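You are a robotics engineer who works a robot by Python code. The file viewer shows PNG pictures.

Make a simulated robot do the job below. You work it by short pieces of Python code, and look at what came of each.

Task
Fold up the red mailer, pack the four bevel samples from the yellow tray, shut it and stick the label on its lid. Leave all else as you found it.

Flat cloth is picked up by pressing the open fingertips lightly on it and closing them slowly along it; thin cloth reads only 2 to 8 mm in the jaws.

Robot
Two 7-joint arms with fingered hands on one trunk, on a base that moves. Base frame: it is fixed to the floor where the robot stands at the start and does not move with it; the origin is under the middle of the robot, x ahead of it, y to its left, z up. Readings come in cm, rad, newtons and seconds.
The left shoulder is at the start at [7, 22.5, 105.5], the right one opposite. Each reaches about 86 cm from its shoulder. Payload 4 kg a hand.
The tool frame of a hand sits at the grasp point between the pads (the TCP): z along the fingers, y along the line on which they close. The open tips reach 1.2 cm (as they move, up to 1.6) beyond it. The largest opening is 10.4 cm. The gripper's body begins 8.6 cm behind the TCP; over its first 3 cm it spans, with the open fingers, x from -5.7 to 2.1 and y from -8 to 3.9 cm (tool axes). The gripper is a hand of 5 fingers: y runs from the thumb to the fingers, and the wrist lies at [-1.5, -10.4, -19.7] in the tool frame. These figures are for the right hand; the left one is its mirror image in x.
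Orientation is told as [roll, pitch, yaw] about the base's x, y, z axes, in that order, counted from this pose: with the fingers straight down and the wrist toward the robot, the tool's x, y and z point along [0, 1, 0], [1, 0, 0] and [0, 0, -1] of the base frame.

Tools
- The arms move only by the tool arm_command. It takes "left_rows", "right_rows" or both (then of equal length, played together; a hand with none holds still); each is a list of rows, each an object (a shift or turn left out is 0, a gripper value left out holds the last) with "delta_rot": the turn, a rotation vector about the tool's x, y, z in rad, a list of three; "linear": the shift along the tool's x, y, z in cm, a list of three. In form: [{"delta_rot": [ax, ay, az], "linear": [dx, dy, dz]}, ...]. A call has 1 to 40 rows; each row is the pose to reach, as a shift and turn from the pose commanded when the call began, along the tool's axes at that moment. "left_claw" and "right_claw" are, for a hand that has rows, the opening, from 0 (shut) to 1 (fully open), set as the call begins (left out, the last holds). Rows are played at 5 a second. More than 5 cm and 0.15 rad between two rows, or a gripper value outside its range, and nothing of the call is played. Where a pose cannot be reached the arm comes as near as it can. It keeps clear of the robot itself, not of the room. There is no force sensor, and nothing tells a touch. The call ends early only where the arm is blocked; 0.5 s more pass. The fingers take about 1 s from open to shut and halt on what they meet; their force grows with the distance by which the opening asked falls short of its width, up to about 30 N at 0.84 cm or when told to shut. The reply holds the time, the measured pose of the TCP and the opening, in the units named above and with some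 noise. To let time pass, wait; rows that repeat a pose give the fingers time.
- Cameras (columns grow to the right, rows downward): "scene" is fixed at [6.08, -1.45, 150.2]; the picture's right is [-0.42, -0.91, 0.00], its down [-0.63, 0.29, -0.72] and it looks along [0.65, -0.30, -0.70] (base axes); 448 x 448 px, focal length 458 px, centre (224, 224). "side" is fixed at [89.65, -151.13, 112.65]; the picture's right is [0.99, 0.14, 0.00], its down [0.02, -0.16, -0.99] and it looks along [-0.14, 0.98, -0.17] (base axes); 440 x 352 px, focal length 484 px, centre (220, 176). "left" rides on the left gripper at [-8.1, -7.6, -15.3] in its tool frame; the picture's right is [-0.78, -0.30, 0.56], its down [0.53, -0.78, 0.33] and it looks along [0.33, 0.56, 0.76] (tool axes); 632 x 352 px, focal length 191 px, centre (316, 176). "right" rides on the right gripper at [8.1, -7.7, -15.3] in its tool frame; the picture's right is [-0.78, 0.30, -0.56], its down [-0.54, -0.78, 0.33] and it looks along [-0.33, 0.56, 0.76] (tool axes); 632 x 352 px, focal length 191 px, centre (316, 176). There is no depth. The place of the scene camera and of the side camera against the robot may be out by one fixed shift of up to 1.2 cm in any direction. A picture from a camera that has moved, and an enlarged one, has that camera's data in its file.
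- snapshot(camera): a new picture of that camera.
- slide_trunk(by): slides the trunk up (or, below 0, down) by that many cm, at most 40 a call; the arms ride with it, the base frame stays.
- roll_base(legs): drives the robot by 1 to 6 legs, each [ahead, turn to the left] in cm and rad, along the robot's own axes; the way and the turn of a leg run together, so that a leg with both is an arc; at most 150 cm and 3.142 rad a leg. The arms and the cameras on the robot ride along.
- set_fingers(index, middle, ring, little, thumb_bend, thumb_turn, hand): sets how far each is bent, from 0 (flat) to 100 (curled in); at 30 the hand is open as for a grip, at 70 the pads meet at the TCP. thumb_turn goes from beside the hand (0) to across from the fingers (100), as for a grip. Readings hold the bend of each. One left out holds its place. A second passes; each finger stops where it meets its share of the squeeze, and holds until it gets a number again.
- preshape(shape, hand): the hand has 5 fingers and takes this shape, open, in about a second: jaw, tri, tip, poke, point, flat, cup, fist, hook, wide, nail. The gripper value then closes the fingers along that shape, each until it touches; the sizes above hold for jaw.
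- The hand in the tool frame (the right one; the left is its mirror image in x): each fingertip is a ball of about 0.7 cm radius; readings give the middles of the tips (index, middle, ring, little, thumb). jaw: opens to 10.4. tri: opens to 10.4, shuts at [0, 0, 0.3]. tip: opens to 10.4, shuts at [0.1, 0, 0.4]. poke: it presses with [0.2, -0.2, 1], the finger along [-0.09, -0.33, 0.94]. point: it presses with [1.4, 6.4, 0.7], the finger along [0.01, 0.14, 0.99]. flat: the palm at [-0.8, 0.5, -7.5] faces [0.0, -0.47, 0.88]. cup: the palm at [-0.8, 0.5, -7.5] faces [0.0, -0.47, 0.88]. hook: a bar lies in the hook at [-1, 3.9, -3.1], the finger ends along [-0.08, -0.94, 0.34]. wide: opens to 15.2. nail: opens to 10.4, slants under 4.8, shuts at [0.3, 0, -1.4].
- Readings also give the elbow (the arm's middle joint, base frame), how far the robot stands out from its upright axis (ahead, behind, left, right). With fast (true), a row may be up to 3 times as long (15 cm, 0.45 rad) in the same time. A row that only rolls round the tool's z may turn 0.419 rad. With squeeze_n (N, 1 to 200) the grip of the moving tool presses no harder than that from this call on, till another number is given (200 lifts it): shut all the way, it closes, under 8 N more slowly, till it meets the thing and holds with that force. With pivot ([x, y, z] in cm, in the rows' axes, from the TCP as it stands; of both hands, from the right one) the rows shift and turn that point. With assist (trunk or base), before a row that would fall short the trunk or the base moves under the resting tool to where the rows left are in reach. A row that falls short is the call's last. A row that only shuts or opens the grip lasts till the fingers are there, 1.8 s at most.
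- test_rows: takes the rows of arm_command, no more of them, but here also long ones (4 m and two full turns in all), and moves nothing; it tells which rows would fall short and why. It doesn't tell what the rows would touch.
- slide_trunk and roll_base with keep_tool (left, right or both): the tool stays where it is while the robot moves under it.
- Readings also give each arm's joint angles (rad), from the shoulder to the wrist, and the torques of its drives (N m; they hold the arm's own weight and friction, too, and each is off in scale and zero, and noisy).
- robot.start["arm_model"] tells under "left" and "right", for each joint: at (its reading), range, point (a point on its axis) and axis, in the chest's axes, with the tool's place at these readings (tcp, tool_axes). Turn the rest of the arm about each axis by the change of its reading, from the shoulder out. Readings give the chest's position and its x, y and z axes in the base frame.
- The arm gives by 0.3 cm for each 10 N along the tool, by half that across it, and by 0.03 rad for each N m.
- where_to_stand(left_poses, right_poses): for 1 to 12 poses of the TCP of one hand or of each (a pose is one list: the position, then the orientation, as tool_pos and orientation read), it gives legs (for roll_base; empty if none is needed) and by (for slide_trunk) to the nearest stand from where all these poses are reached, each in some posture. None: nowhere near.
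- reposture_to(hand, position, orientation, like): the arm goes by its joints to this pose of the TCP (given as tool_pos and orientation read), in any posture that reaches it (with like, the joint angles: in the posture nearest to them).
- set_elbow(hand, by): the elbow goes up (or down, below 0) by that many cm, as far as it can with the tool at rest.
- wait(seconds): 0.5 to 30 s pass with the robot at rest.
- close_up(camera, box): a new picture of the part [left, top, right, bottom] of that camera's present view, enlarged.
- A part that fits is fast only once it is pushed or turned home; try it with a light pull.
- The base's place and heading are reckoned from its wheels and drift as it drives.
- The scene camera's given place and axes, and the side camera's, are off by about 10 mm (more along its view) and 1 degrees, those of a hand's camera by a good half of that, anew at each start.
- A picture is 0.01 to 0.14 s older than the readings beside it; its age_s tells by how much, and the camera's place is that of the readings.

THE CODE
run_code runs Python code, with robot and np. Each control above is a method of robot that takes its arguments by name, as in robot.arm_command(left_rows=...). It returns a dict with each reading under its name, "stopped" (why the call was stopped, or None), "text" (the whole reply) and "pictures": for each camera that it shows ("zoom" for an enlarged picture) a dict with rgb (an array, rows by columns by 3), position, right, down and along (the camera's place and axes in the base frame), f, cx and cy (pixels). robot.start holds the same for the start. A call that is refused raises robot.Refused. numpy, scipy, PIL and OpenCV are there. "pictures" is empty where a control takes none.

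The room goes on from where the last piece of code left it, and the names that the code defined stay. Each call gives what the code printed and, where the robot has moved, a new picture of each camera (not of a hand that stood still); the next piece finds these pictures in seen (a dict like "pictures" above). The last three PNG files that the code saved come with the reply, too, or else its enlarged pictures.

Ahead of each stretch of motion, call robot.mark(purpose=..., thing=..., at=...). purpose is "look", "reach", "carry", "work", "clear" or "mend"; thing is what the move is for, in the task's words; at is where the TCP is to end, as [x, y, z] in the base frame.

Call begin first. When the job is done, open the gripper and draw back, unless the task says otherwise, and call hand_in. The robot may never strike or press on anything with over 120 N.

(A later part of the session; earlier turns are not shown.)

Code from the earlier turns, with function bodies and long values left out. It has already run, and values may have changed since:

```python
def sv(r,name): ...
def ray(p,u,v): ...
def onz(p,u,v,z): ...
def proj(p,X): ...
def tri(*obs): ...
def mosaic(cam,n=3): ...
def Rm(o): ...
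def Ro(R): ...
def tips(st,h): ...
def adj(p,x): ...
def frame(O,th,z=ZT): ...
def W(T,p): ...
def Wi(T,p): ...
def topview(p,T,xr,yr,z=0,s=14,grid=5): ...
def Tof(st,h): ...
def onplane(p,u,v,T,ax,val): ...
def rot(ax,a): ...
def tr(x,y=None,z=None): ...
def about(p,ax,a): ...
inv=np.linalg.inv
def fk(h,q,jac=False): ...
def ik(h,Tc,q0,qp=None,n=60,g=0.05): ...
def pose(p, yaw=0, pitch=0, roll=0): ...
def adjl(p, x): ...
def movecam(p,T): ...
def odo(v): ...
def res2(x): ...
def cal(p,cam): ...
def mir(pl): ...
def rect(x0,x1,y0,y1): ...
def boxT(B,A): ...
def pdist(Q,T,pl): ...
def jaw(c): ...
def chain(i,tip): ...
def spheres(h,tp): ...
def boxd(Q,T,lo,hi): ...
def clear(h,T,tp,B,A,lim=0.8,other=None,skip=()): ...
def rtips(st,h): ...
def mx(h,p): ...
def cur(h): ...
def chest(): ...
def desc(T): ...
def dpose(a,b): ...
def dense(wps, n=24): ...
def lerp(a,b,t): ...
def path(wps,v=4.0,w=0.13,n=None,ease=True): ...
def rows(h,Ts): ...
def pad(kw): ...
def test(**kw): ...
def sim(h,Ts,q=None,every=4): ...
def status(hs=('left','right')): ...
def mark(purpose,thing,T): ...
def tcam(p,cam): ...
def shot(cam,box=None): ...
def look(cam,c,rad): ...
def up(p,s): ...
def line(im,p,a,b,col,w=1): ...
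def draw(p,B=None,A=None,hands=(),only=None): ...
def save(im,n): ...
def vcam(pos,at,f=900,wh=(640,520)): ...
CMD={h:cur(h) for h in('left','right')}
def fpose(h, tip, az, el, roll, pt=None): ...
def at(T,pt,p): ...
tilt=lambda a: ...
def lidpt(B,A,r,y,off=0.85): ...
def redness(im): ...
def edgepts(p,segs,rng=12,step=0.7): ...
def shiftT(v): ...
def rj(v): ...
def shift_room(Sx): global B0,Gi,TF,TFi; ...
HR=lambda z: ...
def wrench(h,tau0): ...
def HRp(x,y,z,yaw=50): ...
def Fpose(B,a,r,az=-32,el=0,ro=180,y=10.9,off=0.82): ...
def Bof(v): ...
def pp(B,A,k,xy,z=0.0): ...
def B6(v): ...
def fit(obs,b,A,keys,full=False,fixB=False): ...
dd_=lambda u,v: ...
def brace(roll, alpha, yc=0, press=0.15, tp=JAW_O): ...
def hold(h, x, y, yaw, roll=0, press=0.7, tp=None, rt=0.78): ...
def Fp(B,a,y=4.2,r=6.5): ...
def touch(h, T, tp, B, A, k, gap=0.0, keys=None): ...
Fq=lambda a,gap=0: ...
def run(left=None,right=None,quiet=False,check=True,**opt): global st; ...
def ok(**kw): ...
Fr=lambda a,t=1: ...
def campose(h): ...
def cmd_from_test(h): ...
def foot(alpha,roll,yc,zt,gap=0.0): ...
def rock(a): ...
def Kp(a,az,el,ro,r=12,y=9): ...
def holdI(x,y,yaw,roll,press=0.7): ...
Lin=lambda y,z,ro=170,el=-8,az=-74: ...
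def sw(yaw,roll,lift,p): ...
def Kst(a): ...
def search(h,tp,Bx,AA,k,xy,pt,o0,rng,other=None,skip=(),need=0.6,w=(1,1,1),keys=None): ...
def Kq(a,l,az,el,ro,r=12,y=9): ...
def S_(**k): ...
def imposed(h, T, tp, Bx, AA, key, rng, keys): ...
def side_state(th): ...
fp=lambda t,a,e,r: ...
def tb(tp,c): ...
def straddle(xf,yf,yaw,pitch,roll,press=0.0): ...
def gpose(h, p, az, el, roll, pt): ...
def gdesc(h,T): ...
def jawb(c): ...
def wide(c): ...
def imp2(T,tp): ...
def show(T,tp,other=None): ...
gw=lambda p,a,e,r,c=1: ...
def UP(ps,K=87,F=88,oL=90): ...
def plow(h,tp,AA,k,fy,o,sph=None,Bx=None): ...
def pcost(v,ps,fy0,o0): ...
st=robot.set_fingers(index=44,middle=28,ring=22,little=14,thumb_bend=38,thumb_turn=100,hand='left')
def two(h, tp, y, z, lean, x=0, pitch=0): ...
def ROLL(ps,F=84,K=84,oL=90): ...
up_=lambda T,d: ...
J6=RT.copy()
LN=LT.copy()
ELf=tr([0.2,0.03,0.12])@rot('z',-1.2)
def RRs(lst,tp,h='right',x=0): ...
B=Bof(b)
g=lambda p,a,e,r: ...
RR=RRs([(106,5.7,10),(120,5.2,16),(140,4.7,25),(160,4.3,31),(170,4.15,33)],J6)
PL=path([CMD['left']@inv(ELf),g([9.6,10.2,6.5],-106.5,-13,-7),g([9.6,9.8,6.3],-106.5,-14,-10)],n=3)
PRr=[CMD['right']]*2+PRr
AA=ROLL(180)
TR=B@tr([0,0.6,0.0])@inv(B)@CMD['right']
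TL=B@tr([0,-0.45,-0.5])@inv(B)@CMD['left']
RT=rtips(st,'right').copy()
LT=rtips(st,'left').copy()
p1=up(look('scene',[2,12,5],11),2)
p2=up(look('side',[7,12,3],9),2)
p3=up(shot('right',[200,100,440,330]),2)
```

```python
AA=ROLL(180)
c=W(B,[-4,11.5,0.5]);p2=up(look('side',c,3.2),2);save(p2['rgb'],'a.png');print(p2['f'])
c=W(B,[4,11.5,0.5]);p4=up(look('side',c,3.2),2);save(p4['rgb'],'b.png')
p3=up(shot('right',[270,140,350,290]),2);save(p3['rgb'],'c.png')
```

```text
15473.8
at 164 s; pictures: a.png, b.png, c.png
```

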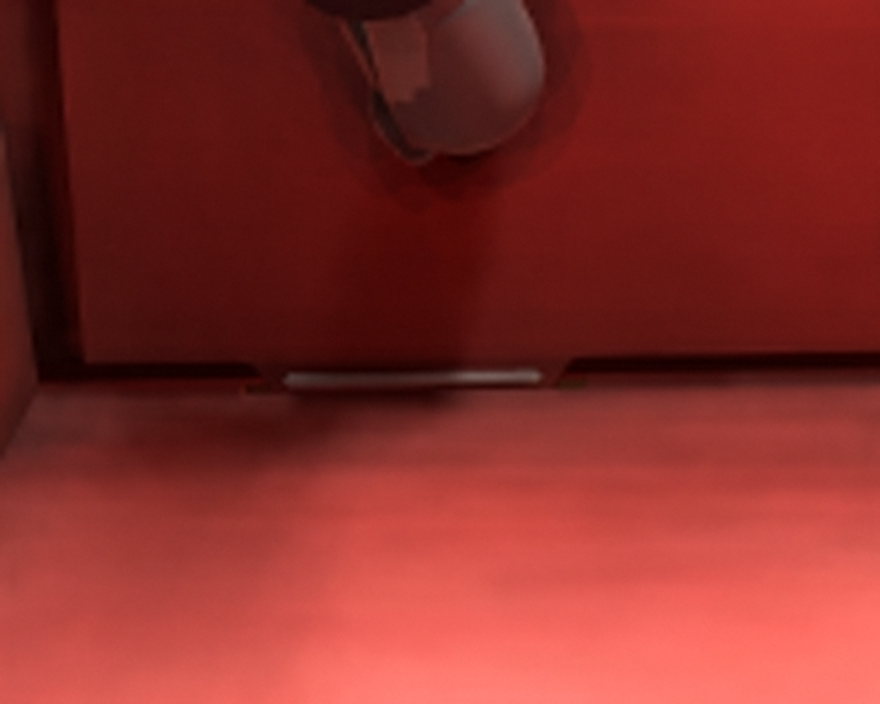

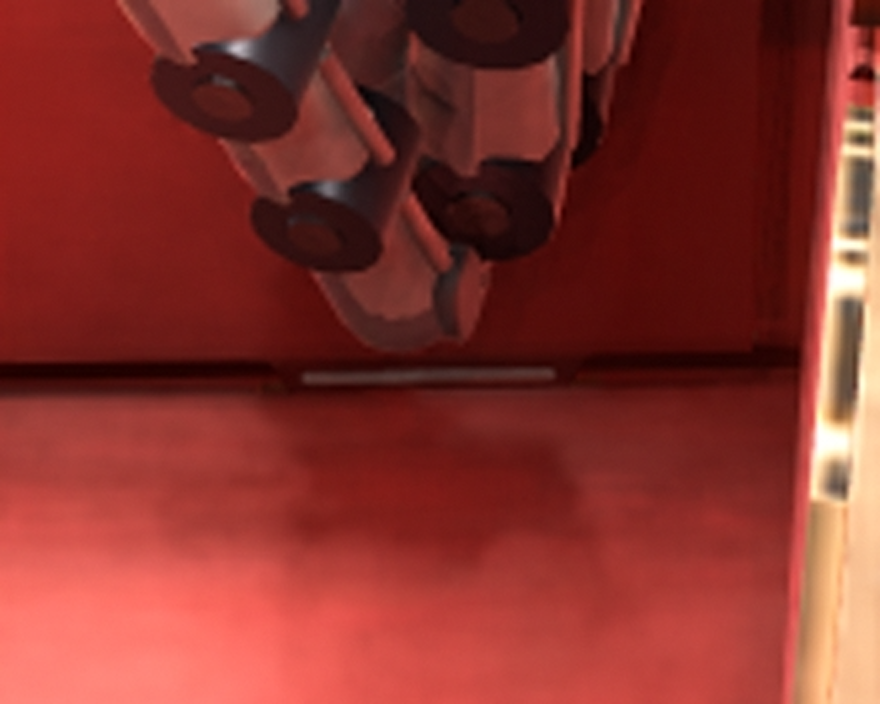

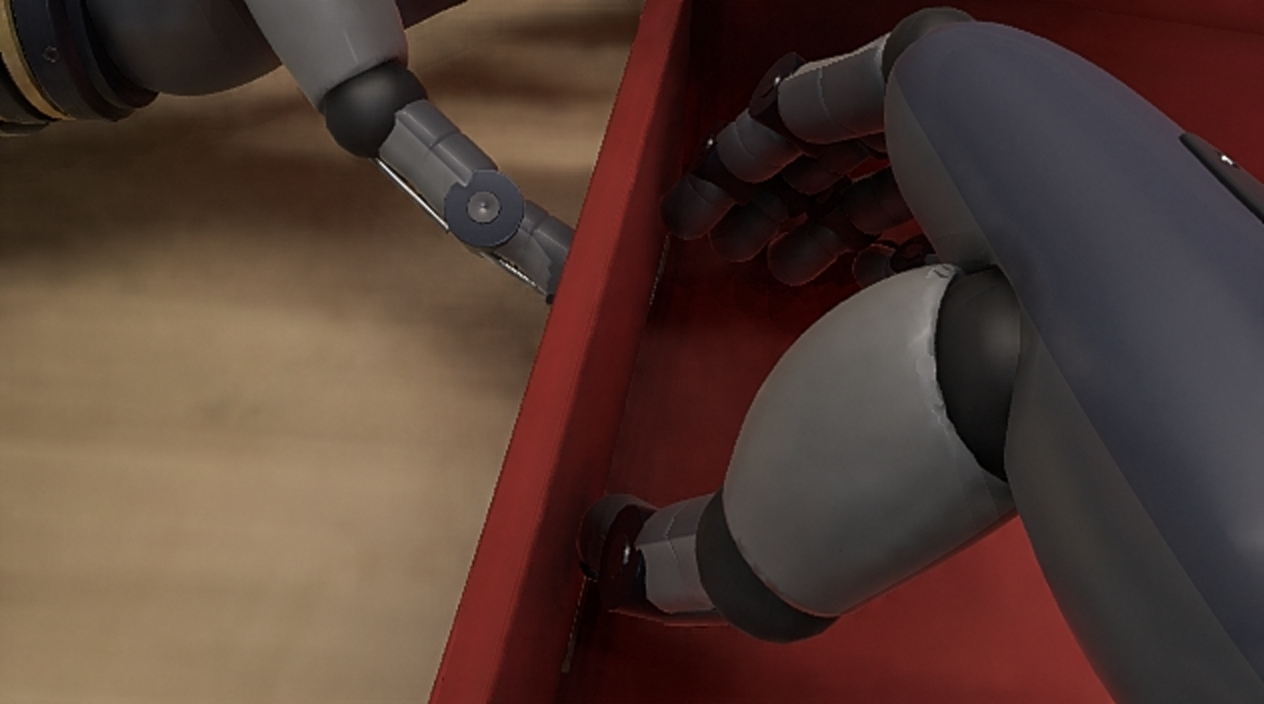

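```python
print(st['text']);print([k for k in st.keys()])
```

```text
time_s: 163.9
left_tool_pos: [55.34, -10.59, 87.03]
left_orientation: [-1.32, -0.16, -0.131]
left_opening: 7.8
left_shape: fingers
left_bend: [44.0, 28.0, 22.0, 15.0, 40.0, 96.0]
left_fingertips: [[-0.6, 4.15, 0.43], [1.02, 6.35, 0.34], [2.8, 7.1, -0.37], [4.77, 6.63, -2.59], [-0.44, -5.24, 0.34]]
left_joint angles: [0.536, 0.463, -0.4, 1.079, 2.075, -1.316, -0.337]
left_joint torques: [8.7, -3.07, -1.48, 6.16, 0.14, -0.61, -0.55]
left_elbow: [18.2, 0.17, 92.62]
right_tool_pos: [49.59, -12.76, 85.83]
right_orientation: [0.603, 0.028, 0.127]
right_opening: 5.98
right_shape: jaw
right_bend: [48.0, 46.0, 45.0, 45.0, 47.0, 100.0]
right_fingertips: [[0.25, 3.64, 0.29], [-1.05, 3.82, 0.47], [-2.66, 4.02, -0.02], [-4.23, 4.18, -1.25], [-0.59, -3.68, 0.24]]
right_joint angles: [0.915, 0.206, -1.433, 1.864, 0.187, -1.395, 2.053]
right_joint torques: [14.01, -10.16, 5.87, 5.83, -0.3, 3.79, 0.2]
right_elbow: [51.21, -55.25, 97.99]
left joints allow a turn about the tool's z of: [0.698, -2.443]
right joints allow a turn about the tool's z of: [1.571, -6.283]
trunk travel left (down, up): [-67.0, 27.0]
robot x, y, heading: [10.21, -42.91, 0.399]
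stands out: [63.1, 27.0, 43.8, 33.1]
chest position: [10.17, -43.1, 117.56]
chest axes: [[0.9225, 0.3861, 0.0006], [-0.3861, 0.9225, 0.0006], [-0.0003, -0.0008, 1.0]]
['stopped', 'text', 'time_s', 'left_tool_pos', 'left_orientation', 'left_opening', 'left_shape', 'left_bend', 'left_fingertips', 'left_joint angles', 'left_joint torques', 'left_elbow', 'right_tool_pos', 'right_orientation', 'right_opening', 'right_shape', 'right_bend', 'right_fingertips', 'right_joint angles', 'right_joint torques', 'right_elbow', "left joints allow a turn about the tool's z of", "right joints allow a turn about the tool's z of", 'trunk travel left (down, up)', 'robot x, y, heading', 'stands out', 'chest position', 'chest axes', 'pictures']
at 164 s; pictures: none, as the robot has not moved
```

```python
TR=B@tr([0,0.0,-0.95])@inv(B)@CMD['right']
mark('work','tabs of the left inner wall',TR)
run(right=path([CMD['right'],TR],n=3))
RT=rtips(st,'right').copy();print(W(inv(B)@cur('right'),RT).round(2))
LT=rtips(st,'left').copy();print(W(inv(B)@cur('left'),mx('left',LT)).round(2))
c=W(B,[-4,11.5,0.5]);p2=up(look('side',c,3.2),2);save(p2['rgb'],'a.png')
p2=up(look('side',[7,12,3],9),2);save(p2['rgb'],'b.png')
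p1=up(look('scene',[2,12,5],11),2);save(p1['rgb'],'c.png')
```

```text
t 165.0
right ([8.19, 13.27, 3.03], [-14.0, -1.7, 34.5]) err [ 0.06 -0.72  0.22] [-0.5 -0.2 -0.5] open 6.27 [45.0, 46.0, 45.0, 45.0, 46.0, 100.0] 
   q [0.901, 0.209, -1.438, 1.852, 0.171, -1.374, 2.054] tau [12.7, -9.03, 4.93, 5.36, -0.15, 3.34, 0.12] elb [ -6. -27.  15.] 
   tips [[12.18, 12.7, 2.81], [11.72, 11.76, 1.93], [11.51, 10.16, 1.42], [11.19, 8.19, 1.54], [4.41, 13.85, 2.62]]
[[ 3.87 10.71  2.81]
 [ 3.57  9.72  1.93]
 [ 3.62  8.11  1.42]
 [ 3.62  6.11  1.54]
 [-3.99 10.61  2.62]]
[[ 9.52  9.52  5.93]
 [11.96  9.17  4.75]
 [13.27  9.9   3.34]
 [13.93 12.47  1.92]
 [ 1.01 12.65  4.16]]
at 165 s; pictures: scene, right, side, a.png, b.png, c.png
```

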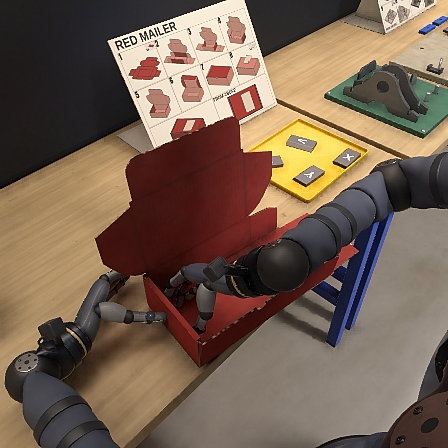

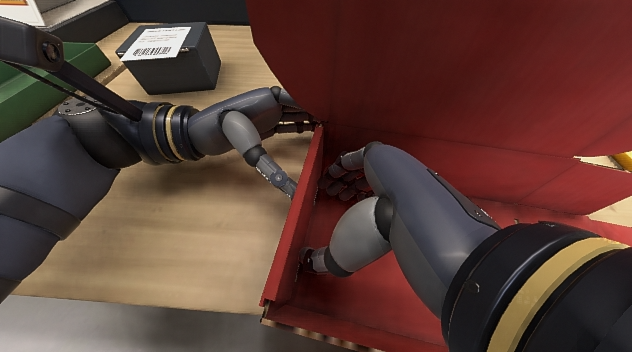

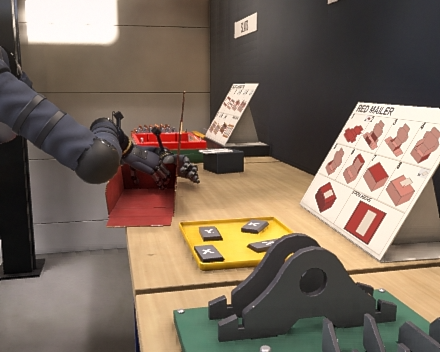

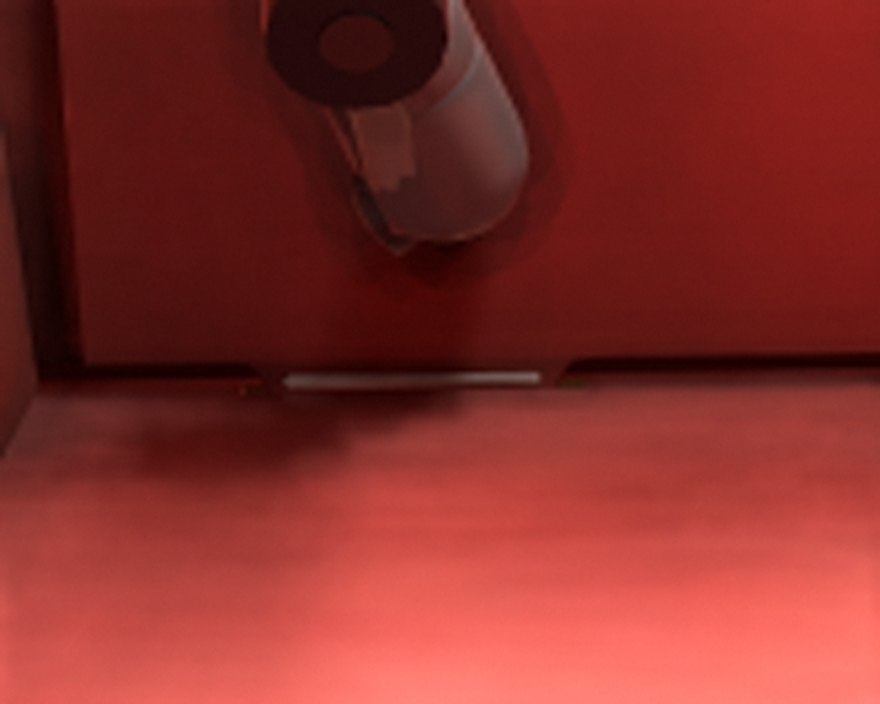

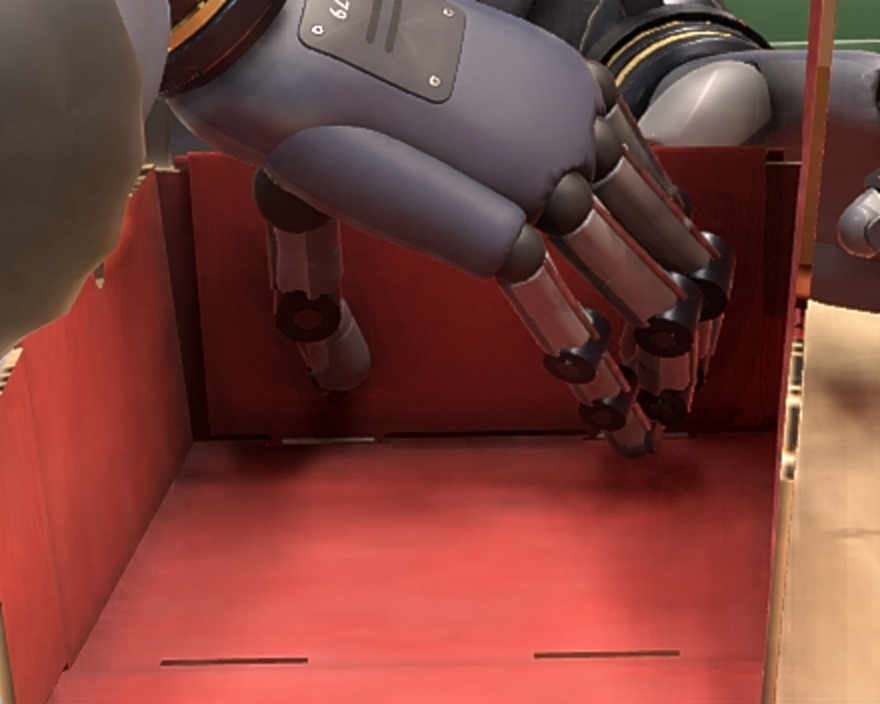

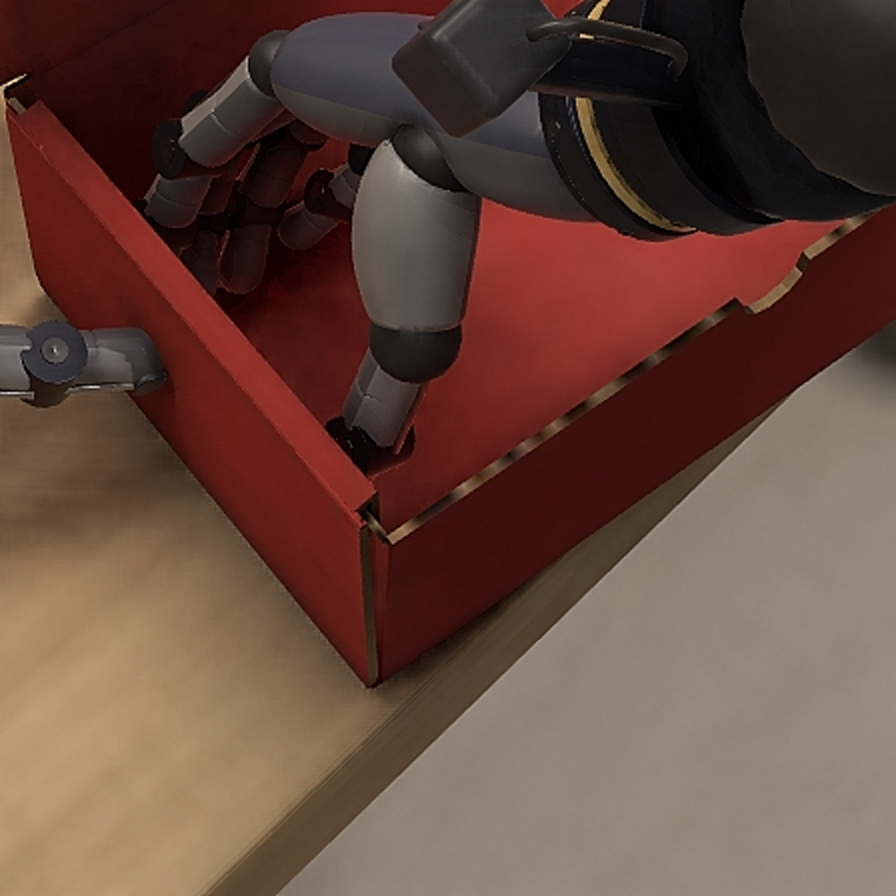

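```python
c=W(B,[-7,11.7,7.5]);p2=up(look('side',c,2.5),2);save(p2['rgb'],'a.png')
p1=up(look('scene',c,2.5),2);save(p1['rgb'],'b.png')
p3=up(look('right',c,2.5),2);save(p3['rgb'],'c.png')
```

```text
at 165 s; pictures: a.png, b.png, c.png
```

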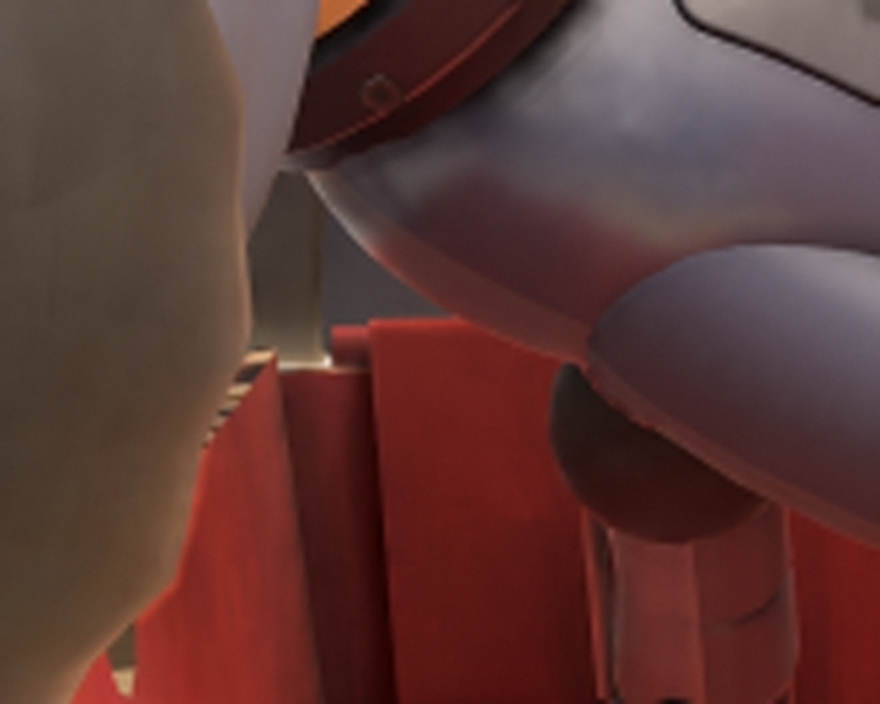

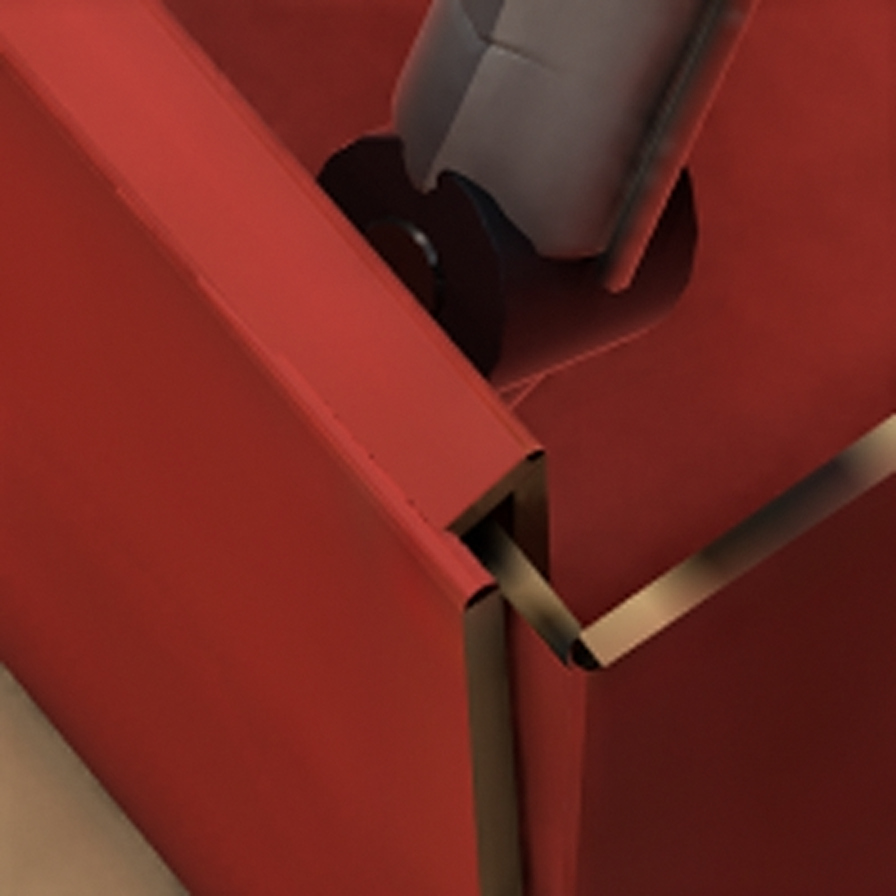

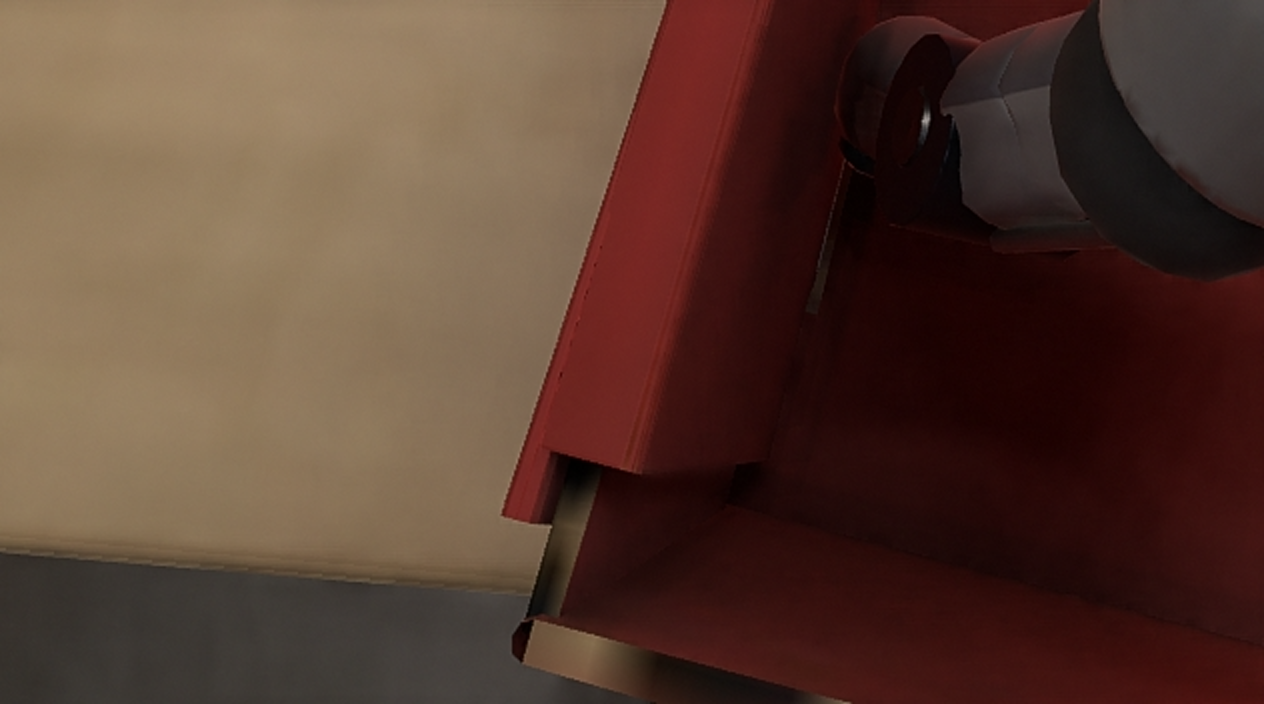

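```python
gt=lambda p,a,e,r:gpose('left',p,a,e,r,LN[4])
AH=ROLL(180,F=83,K=83.5);oR=('right',cur('right'),RT)
for o in[(-100,-25,15),(-100,-35,20),(-95,-35,25),(-95,-45,25),(-90,-40,30),(-100,-30,30)]:
    for z in(8.6,6.8):
        T=gt([1.0,11.5,z],*o);print(o,z,W(inv(B)@T,mx('left',LN))[[0,3]].round(1).tolist(),{k:(str(v[0]) if not isinstance(v[0],tuple) else v[0],v[1]) for k,v in clear('left',T,LN,B,AH,0.7,other=oR,skip=('sL','iL','oL','eFL','eKL')).items()},ok(left=path([CMD['left'],T])))
```

```text
(-100, -25, 15) 8.6 [[10.0, 10.6, 6.9], [12.1, 15.5, 2.9]] {'dL': ('palm', 0.65)} ok
(-100, -25, 15) 6.8 [[10.0, 10.6, 5.1], [12.1, 15.5, 1.1]] {'table': ('little2', 0.35)} ok
(-100, -35, 20) 8.6 [[10.0, 11.3, 6.4], [11.6, 17.0, 3.3]] {'dL': ('palm', -0.08)} ok
(-100, -35, 20) 6.8 [[10.0, 11.3, 4.6], [11.6, 17.0, 1.5]] {} ok
(-95, -35, 25) 8.6 [[9.7, 12.6, 5.8], [10.3, 18.4, 2.6]] {} ok
(-95, -35, 25) 6.8 [[9.7, 12.6, 4.0], [10.3, 18.4, 0.8]] {'table': ('little2', 0.1)} ok
(-95, -45, 25) 8.6 [[9.8, 13.0, 6.2], [10.4, 19.3, 4.1]] {'dL': ('palm', -0.18)} ok
(-95, -45, 25) 6.8 [[9.8, 13.0, 4.4], [10.4, 19.3, 2.3]] {} ok
(-90, -40, 30) 8.6 [[9.3, 14.0, 5.4], [8.9, 20.2, 2.8]] {} ok
(-90, -40, 30) 6.8 [[9.3, 14.0, 3.6], [8.9, 20.2, 1.0]] {'table': ('ring2', -0.06)} ok
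(-100, -30, 30) 8.6 [[9.5, 12.0, 5.0], [10.0, 17.5, 1.3]] {'K': ('index2', 0.45), 'table': ('little2', 0.62)} ok
(-100, -30, 30) 6.8 [[9.5, 12.0, 3.2], [10.0, 17.5, -0.5]] {'K': ('index2', 0.65), 'table': ('little2', -1.18)} ok
at 165 s; pictures: scene, side
```

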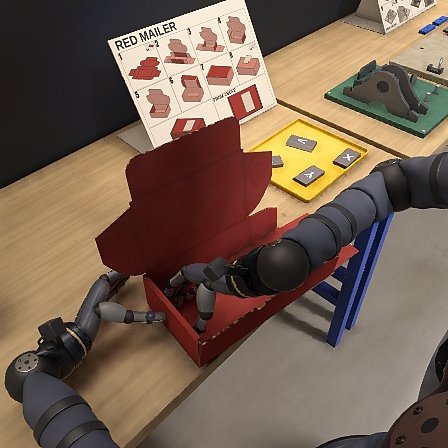

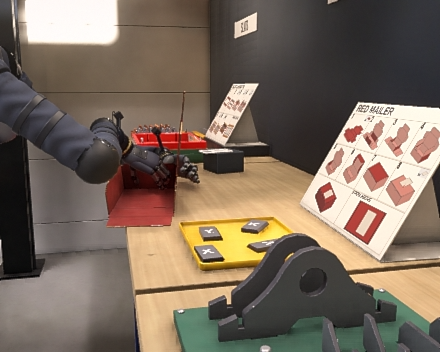

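```python
TR=two('right',J6,10.7,2.8,35)
wp=[CMD['left']@inv(ELf),gt([1.0,12.9,4.2],-105,-16,-8),gt([1.0,13.8,7.2],-100,-28,10),gt([1.0,13.0,9.4],-95,-37,20),gt([1.0,11.6,9.5],-93,-40,22)]
PL=path(wp[:2],n=2)+path(wp[1:],v=1.4)
for T in PL:print(W(inv(B)@T,mx('left',LN))[[0,4]].round(1).tolist(),{k:v for k,v in clear('left',T,LN,B,AH,0.4,other=oR).items()})
mark('reach','top of the left inner wall',PL[-1])
run(left=[T@ELf for T in PL],right=path([CMD['right'],TR],n=2))
RT=rtips(st,'right').copy();print(W(inv(B)@cur('right'),RT).round(2))
LT=rtips(st,'left').copy();print(W(inv(B)@cur('left'),mx('left',LT)).round(2))
c=W(B,[-4,11.5,0.5]);p2=up(look('side',c,3.2),2);save(p2['rgb'],'a.png')
p1=up(look('scene',[2,12,5],11),2);save(draw(p1,B,AH,only=['base','F','oL','sL']),'b.png')
p3=up(shot('right',[200,100,440,330]),2);save(draw(p3,B,AH,only=['base','F','oL','sL']),'c.png')
```

```text
[[9.4, 9.4, 5.8], [0.9, 12.5, 3.9]] {'K': ('index2', 0.31), 'eKL': ('thumb2', -0.28), 'oL': ('thumb2', -0.48), 'iL': ('thumb2', 0.07)}
[[9.6, 10.0, 6.0], [1.0, 12.9, 4.2]] {'eKL': ('thumb2', 0.15), 'oL': ('thumb2', -0.05)}
[[9.7, 10.4, 5.9], [1.0, 13.2, 4.6]] {'oL': ('thumb2', 0.24)}
[[9.9, 11.1, 5.9], [1.0, 13.6, 5.3]] {}
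[[10.0, 11.9, 6.0], [1.0, 13.8, 6.2]] {}
[[10.1, 12.5, 6.2], [1.0, 13.8, 7.1]] {}
[[10.1, 13.0, 6.7], [1.0, 13.6, 8.2]] {}
[[10.0, 13.5, 7.2], [1.0, 13.2, 9.2]] {}
[[9.9, 13.4, 7.2], [1.0, 12.4, 9.5]] {}
[[9.8, 12.9, 7.2], [1.0, 11.6, 9.5]] {'dL': ('palm', 0.03)}
t 168.1
left ([14.41, 14.7, 8.09], [3.1, -16.6, -48.0]) err [-0.07  0.2   0.11] [-0.3 -1.   0.1] open 7.54 [44.0, 28.0, 22.0, 15.0, 41.0, 98.0] 
   q [0.627, 0.848, -0.696, 1.815, 1.269, -0.974, 1.03] tau [12.21, 6.81, 6.3, 3.9, 0.17, 0.85, -0.05] elb [-19.  46.  18.] 
   tips [[18.46, 14.2, 7.05], [20.18, 15.45, 5.33], [20.56, 17.19, 4.3], [19.95, 20.13, 4.45], [9.6, 14.25, 9.34]]
right ([7.9, 12.94, 3.03], [-13.4, -1.8, 34.9]) err [-0.06  0.04  0.07] [-0.1 -0.2  0.1] open 6.42 [45.0, 46.0, 45.0, 45.0, 46.0, 100.0] 
   q [0.906, 0.23, -1.447, 1.88, 0.178, -1.365, 2.061] tau [14.69, -1.34, 5.98, 5.13, -0.52, 0.21, -0.05] elb [ -6. -28.  15.] 
   tips [[11.92, 12.75, 2.94], [11.44, 11.49, 1.92], [11.25, 9.89, 1.4], [10.95, 7.91, 1.5], [4.12, 14.04, 2.84]]
[[ 3.6  10.73  2.94]
 [ 3.34  9.4   1.92]
 [ 3.4   7.79  1.4 ]
 [ 3.42  5.8   1.5 ]
 [-4.3  10.75  2.84]]
[[ 9.83 13.21  7.05]
 [11.32 14.72  5.33]
 [11.42 16.5   4.3 ]
 [10.35 19.3   4.45]
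 [ 1.08 11.84  9.34]]
at 168 s; pictures: scene, right, left, side, a.png, b.png, c.png
```

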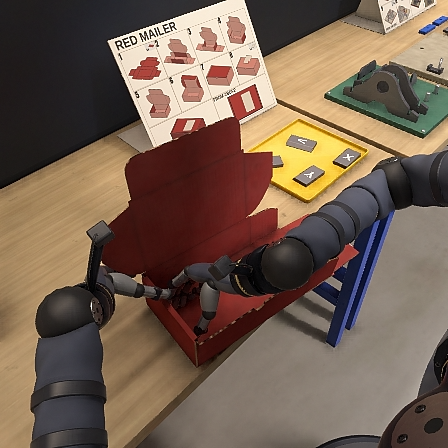

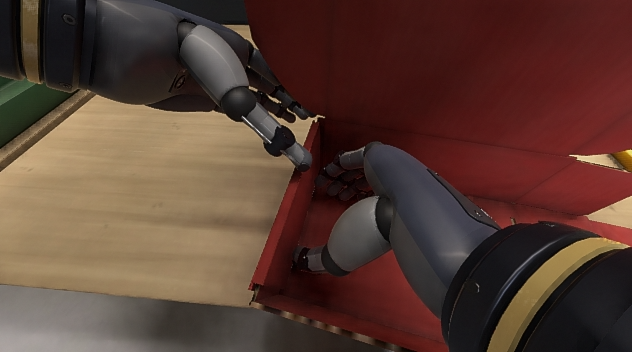

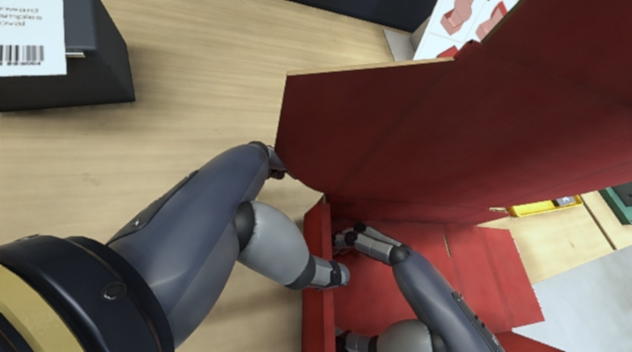

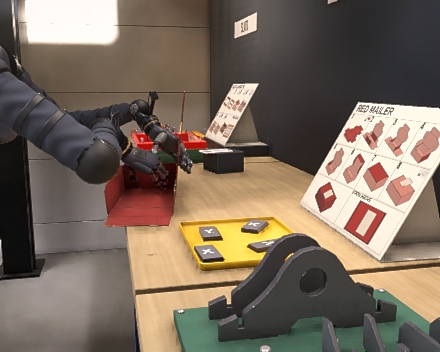

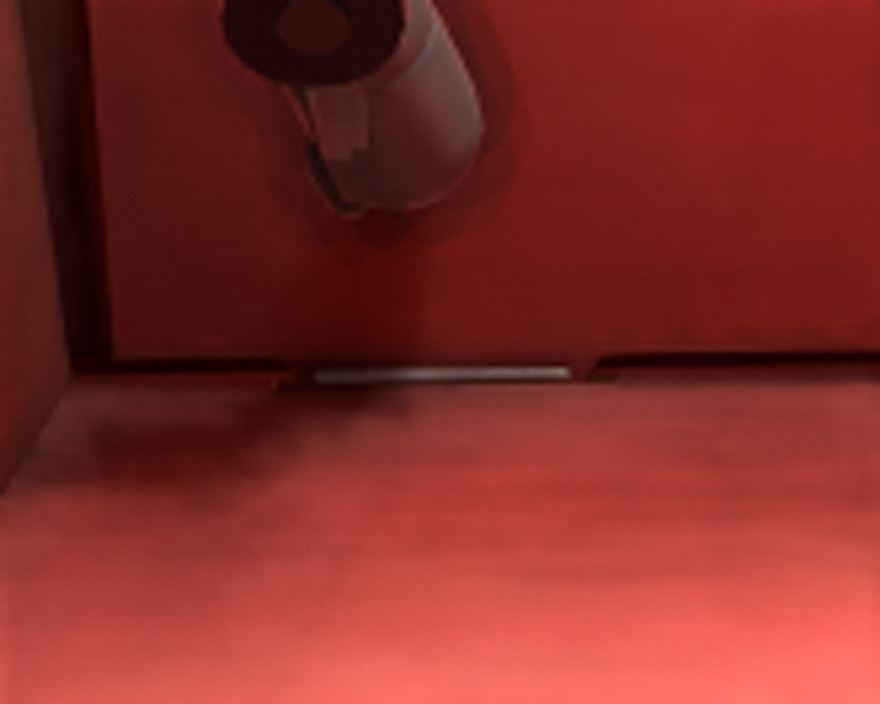

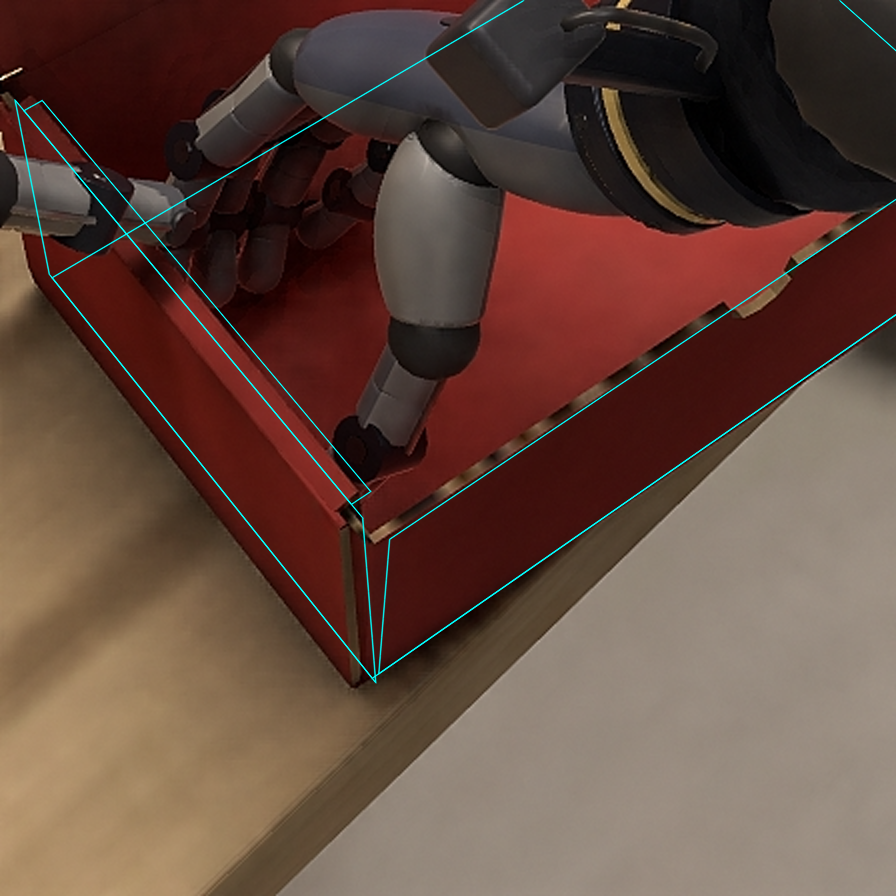

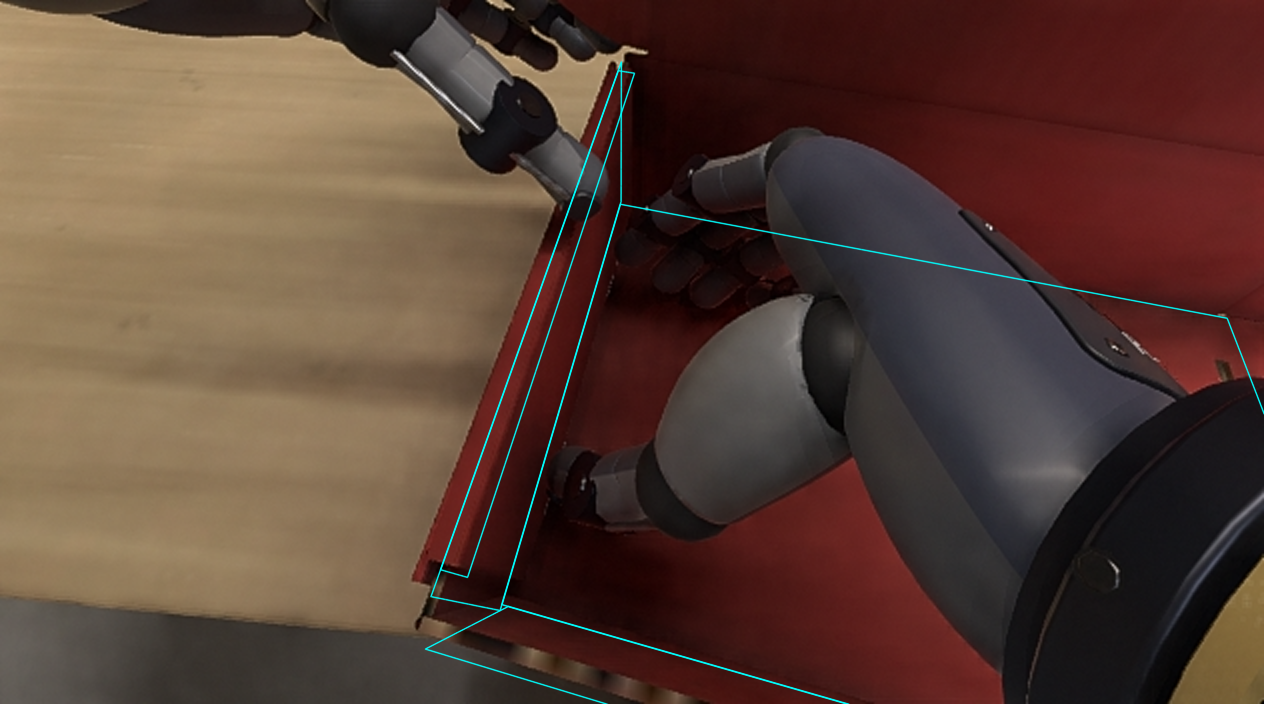

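```python
TL=B@tr([0,-0.05,-2.3])@inv(B)@CMD['left']
mark('work','top of the left inner wall',TL)
run(left=path([CMD['left'],TL],n=4))
LT=rtips(st,'left').copy();print(W(inv(B)@cur('left'),mx('left',LT)).round(2))
c=W(B,[-4,11.5,0.5]);p2=up(look('side',c,3.2),2);save(p2['rgb'],'a.png')
c=W(B,[-7,11.7,7.5]);p2=up(look('side',c,2.5),2);save(p2['rgb'],'b.png')
p1=up(look('scene',[2,12,5],11),2);save(p1['rgb'],'c.png')
```

```text
t 169.4
left ([14.42, 14.29, 6.19], [3.0, -16.9, -48.2]) err [-0.05 -0.16  0.51] [-0.6 -0.7  0.1] open 7.69 [44.0, 28.0, 22.0, 15.0, 39.0, 95.0] 
   q [0.6, 0.833, -0.707, 1.785, 1.26, -0.942, 1.002] tau [8.57, 7.64, 3.96, 1.65, -0.8, 0.16, -0.57] elb [-19.  46.  17.] 
   tips [[18.47, 13.78, 5.13], [20.18, 15.02, 3.39], [20.56, 16.76, 2.36], [19.95, 19.7, 2.5], [9.67, 13.22, 7.91]]
[[ 9.9  12.8   5.13]
 [11.39 14.3   3.39]
 [11.48 16.07  2.36]
 [10.42 18.88  2.5 ]
 [ 1.31 10.83  7.91]]
at 170 s; pictures: scene, left, side, a.png, b.png, c.png
```

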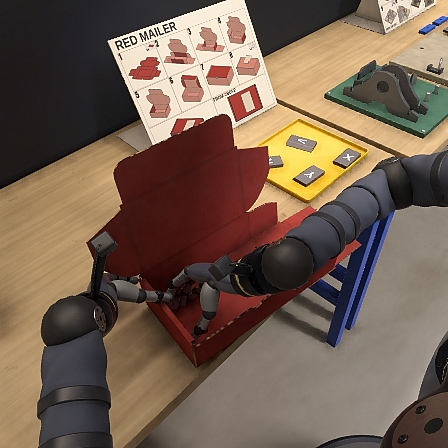

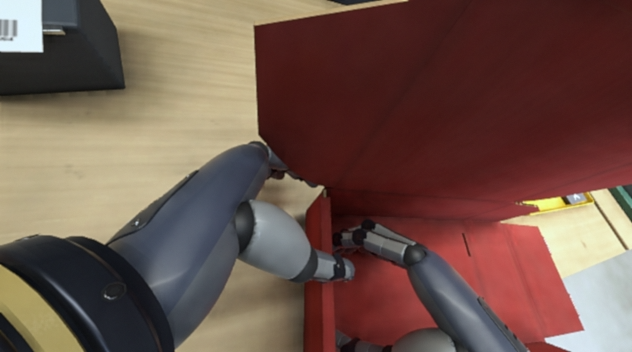

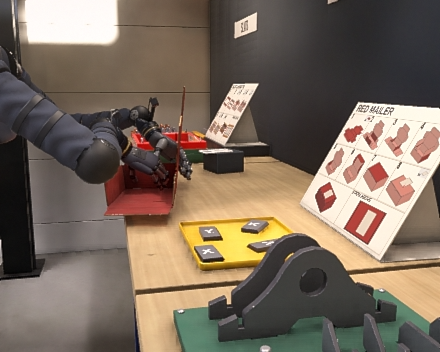

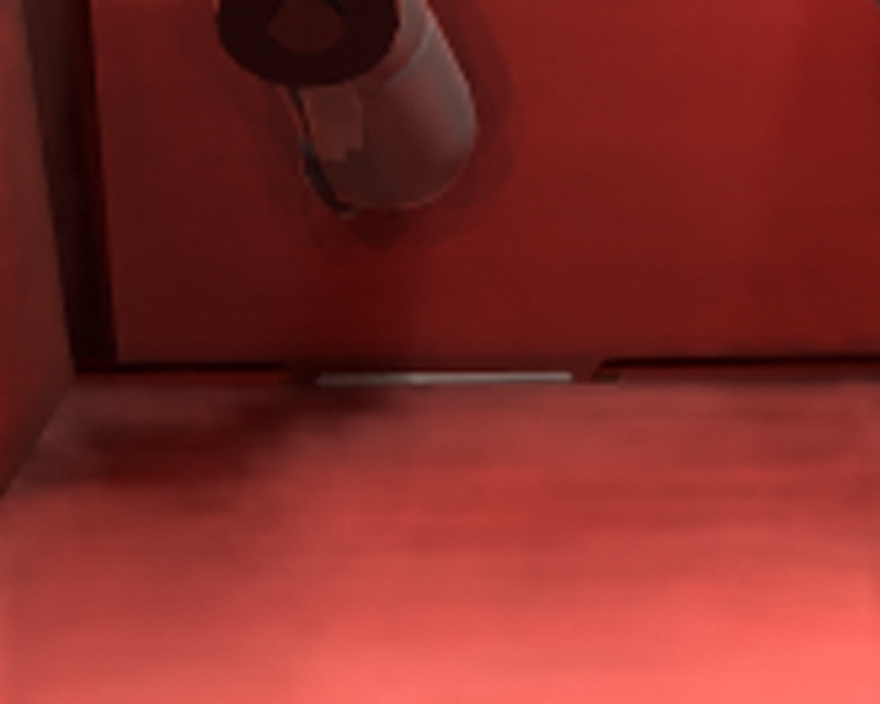

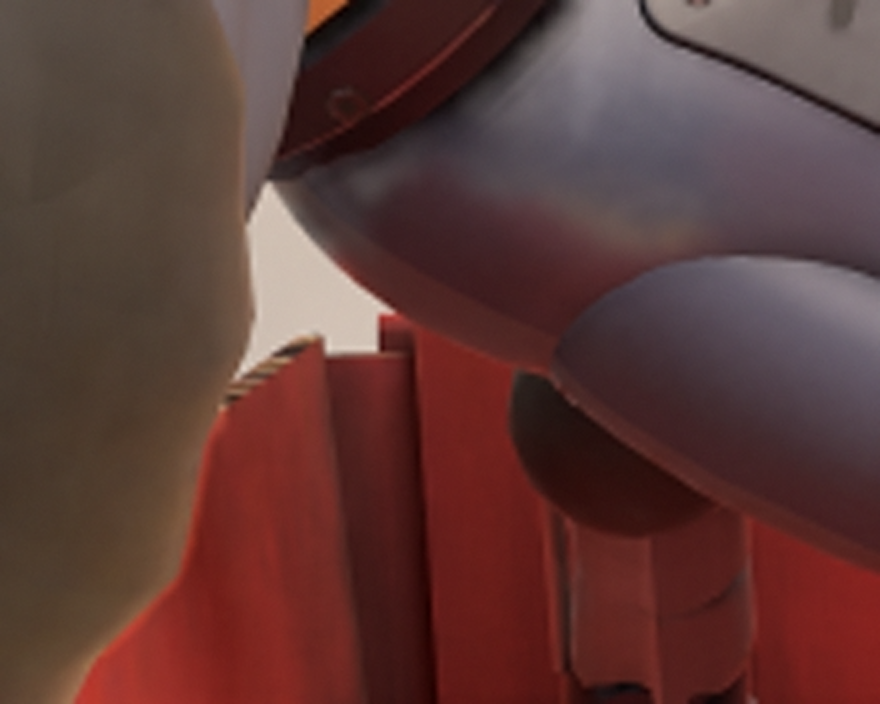

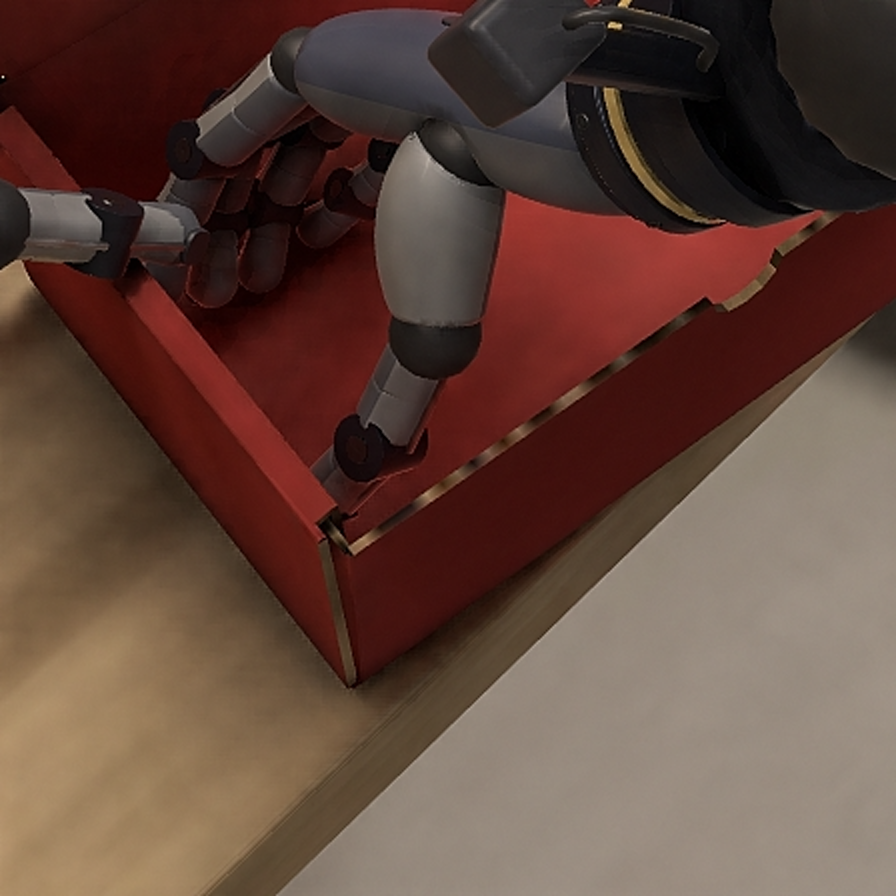

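```python
TR=B@tr([0,0,-1.1])@inv(B)@CMD['right'];TL=B@tr([0,0.15,-0.7])@inv(B)@CMD['left']
mark('work','top of the left inner wall',TL)
run(left=[CMD['left']]*2+path([CMD['left'],TL],n=3),right=path([CMD['right'],TR],n=3))
LT=rtips(st,'left').copy();print(W(inv(B)@cur('left'),mx('left',LT)).round(2));RT=rtips(st,'right').copy();print(W(inv(B)@cur('right'),RT).round(2))
c=W(B,[-4,11.5,0.5]);p2=up(look('side',c,3.2),2);save(p2['rgb'],'a.png')
c=W(B,[-7,11.7,7.5]);p2=up(look('side',c,2.5),2);save(p2['rgb'],'b.png')
p1=up(look('scene',[2,12,5],11),2);save(p1['rgb'],'c.png')
```

```text
t 171.5
left ([14.42, 14.71, 5.15], [3.2, -16.5, -48.0]) err [-0.07  0.11  0.17] [-0.3 -1.1  0.1] open 8.31 [44.0, 28.0, 22.0, 15.0, 35.0, 93.0] 
   q [0.583, 0.829, -0.71, 1.768, 1.257, -0.92, 0.977] tau [11.38, 6.47, 5.75, 3.59, 0.07, 0.6, -0.18] elb [-19.  46.  17.] 
   tips [[18.48, 14.21, 4.12], [20.2, 15.46, 2.4], [20.58, 17.21, 1.37], [19.97, 20.15, 1.53], [9.2, 13.33, 7.66]]
right ([7.85, 12.91, 2.72], [-13.4, -0.8, 34.9]) err [-0.1   0.01  0.86] [-0.3 -1.2  0.1] open 6.42 [45.0, 46.0, 46.0, 45.0, 46.0, 100.0] 
   q [0.895, 0.229, -1.454, 1.871, 0.148, -1.36, 2.061] tau [9.65, 0.64, 2.22, 1.48, 1.03, -0.45, -0.11] elb [ -6. -28.  15.] 
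   tips [[11.87, 12.71, 2.69], [11.41, 11.45, 1.68], [11.13, 9.85, 1.1], [10.92, 7.87, 1.26], [4.08, 14.0, 2.46]]
[[ 9.84 13.23  4.12]
 [11.34 14.73  2.4 ]
 [11.44 16.52  1.37]
 [10.36 19.32  1.53]
 [ 0.82 10.86  7.66]]
[[ 3.57 10.68  2.69]
 [ 3.31  9.36  1.68]
 [ 3.29  7.73  1.1 ]
 [ 3.41  5.75  1.26]
 [-4.34 10.7   2.46]]
at 171 s; pictures: scene, right, left, side, a.png, b.png, c.png
```

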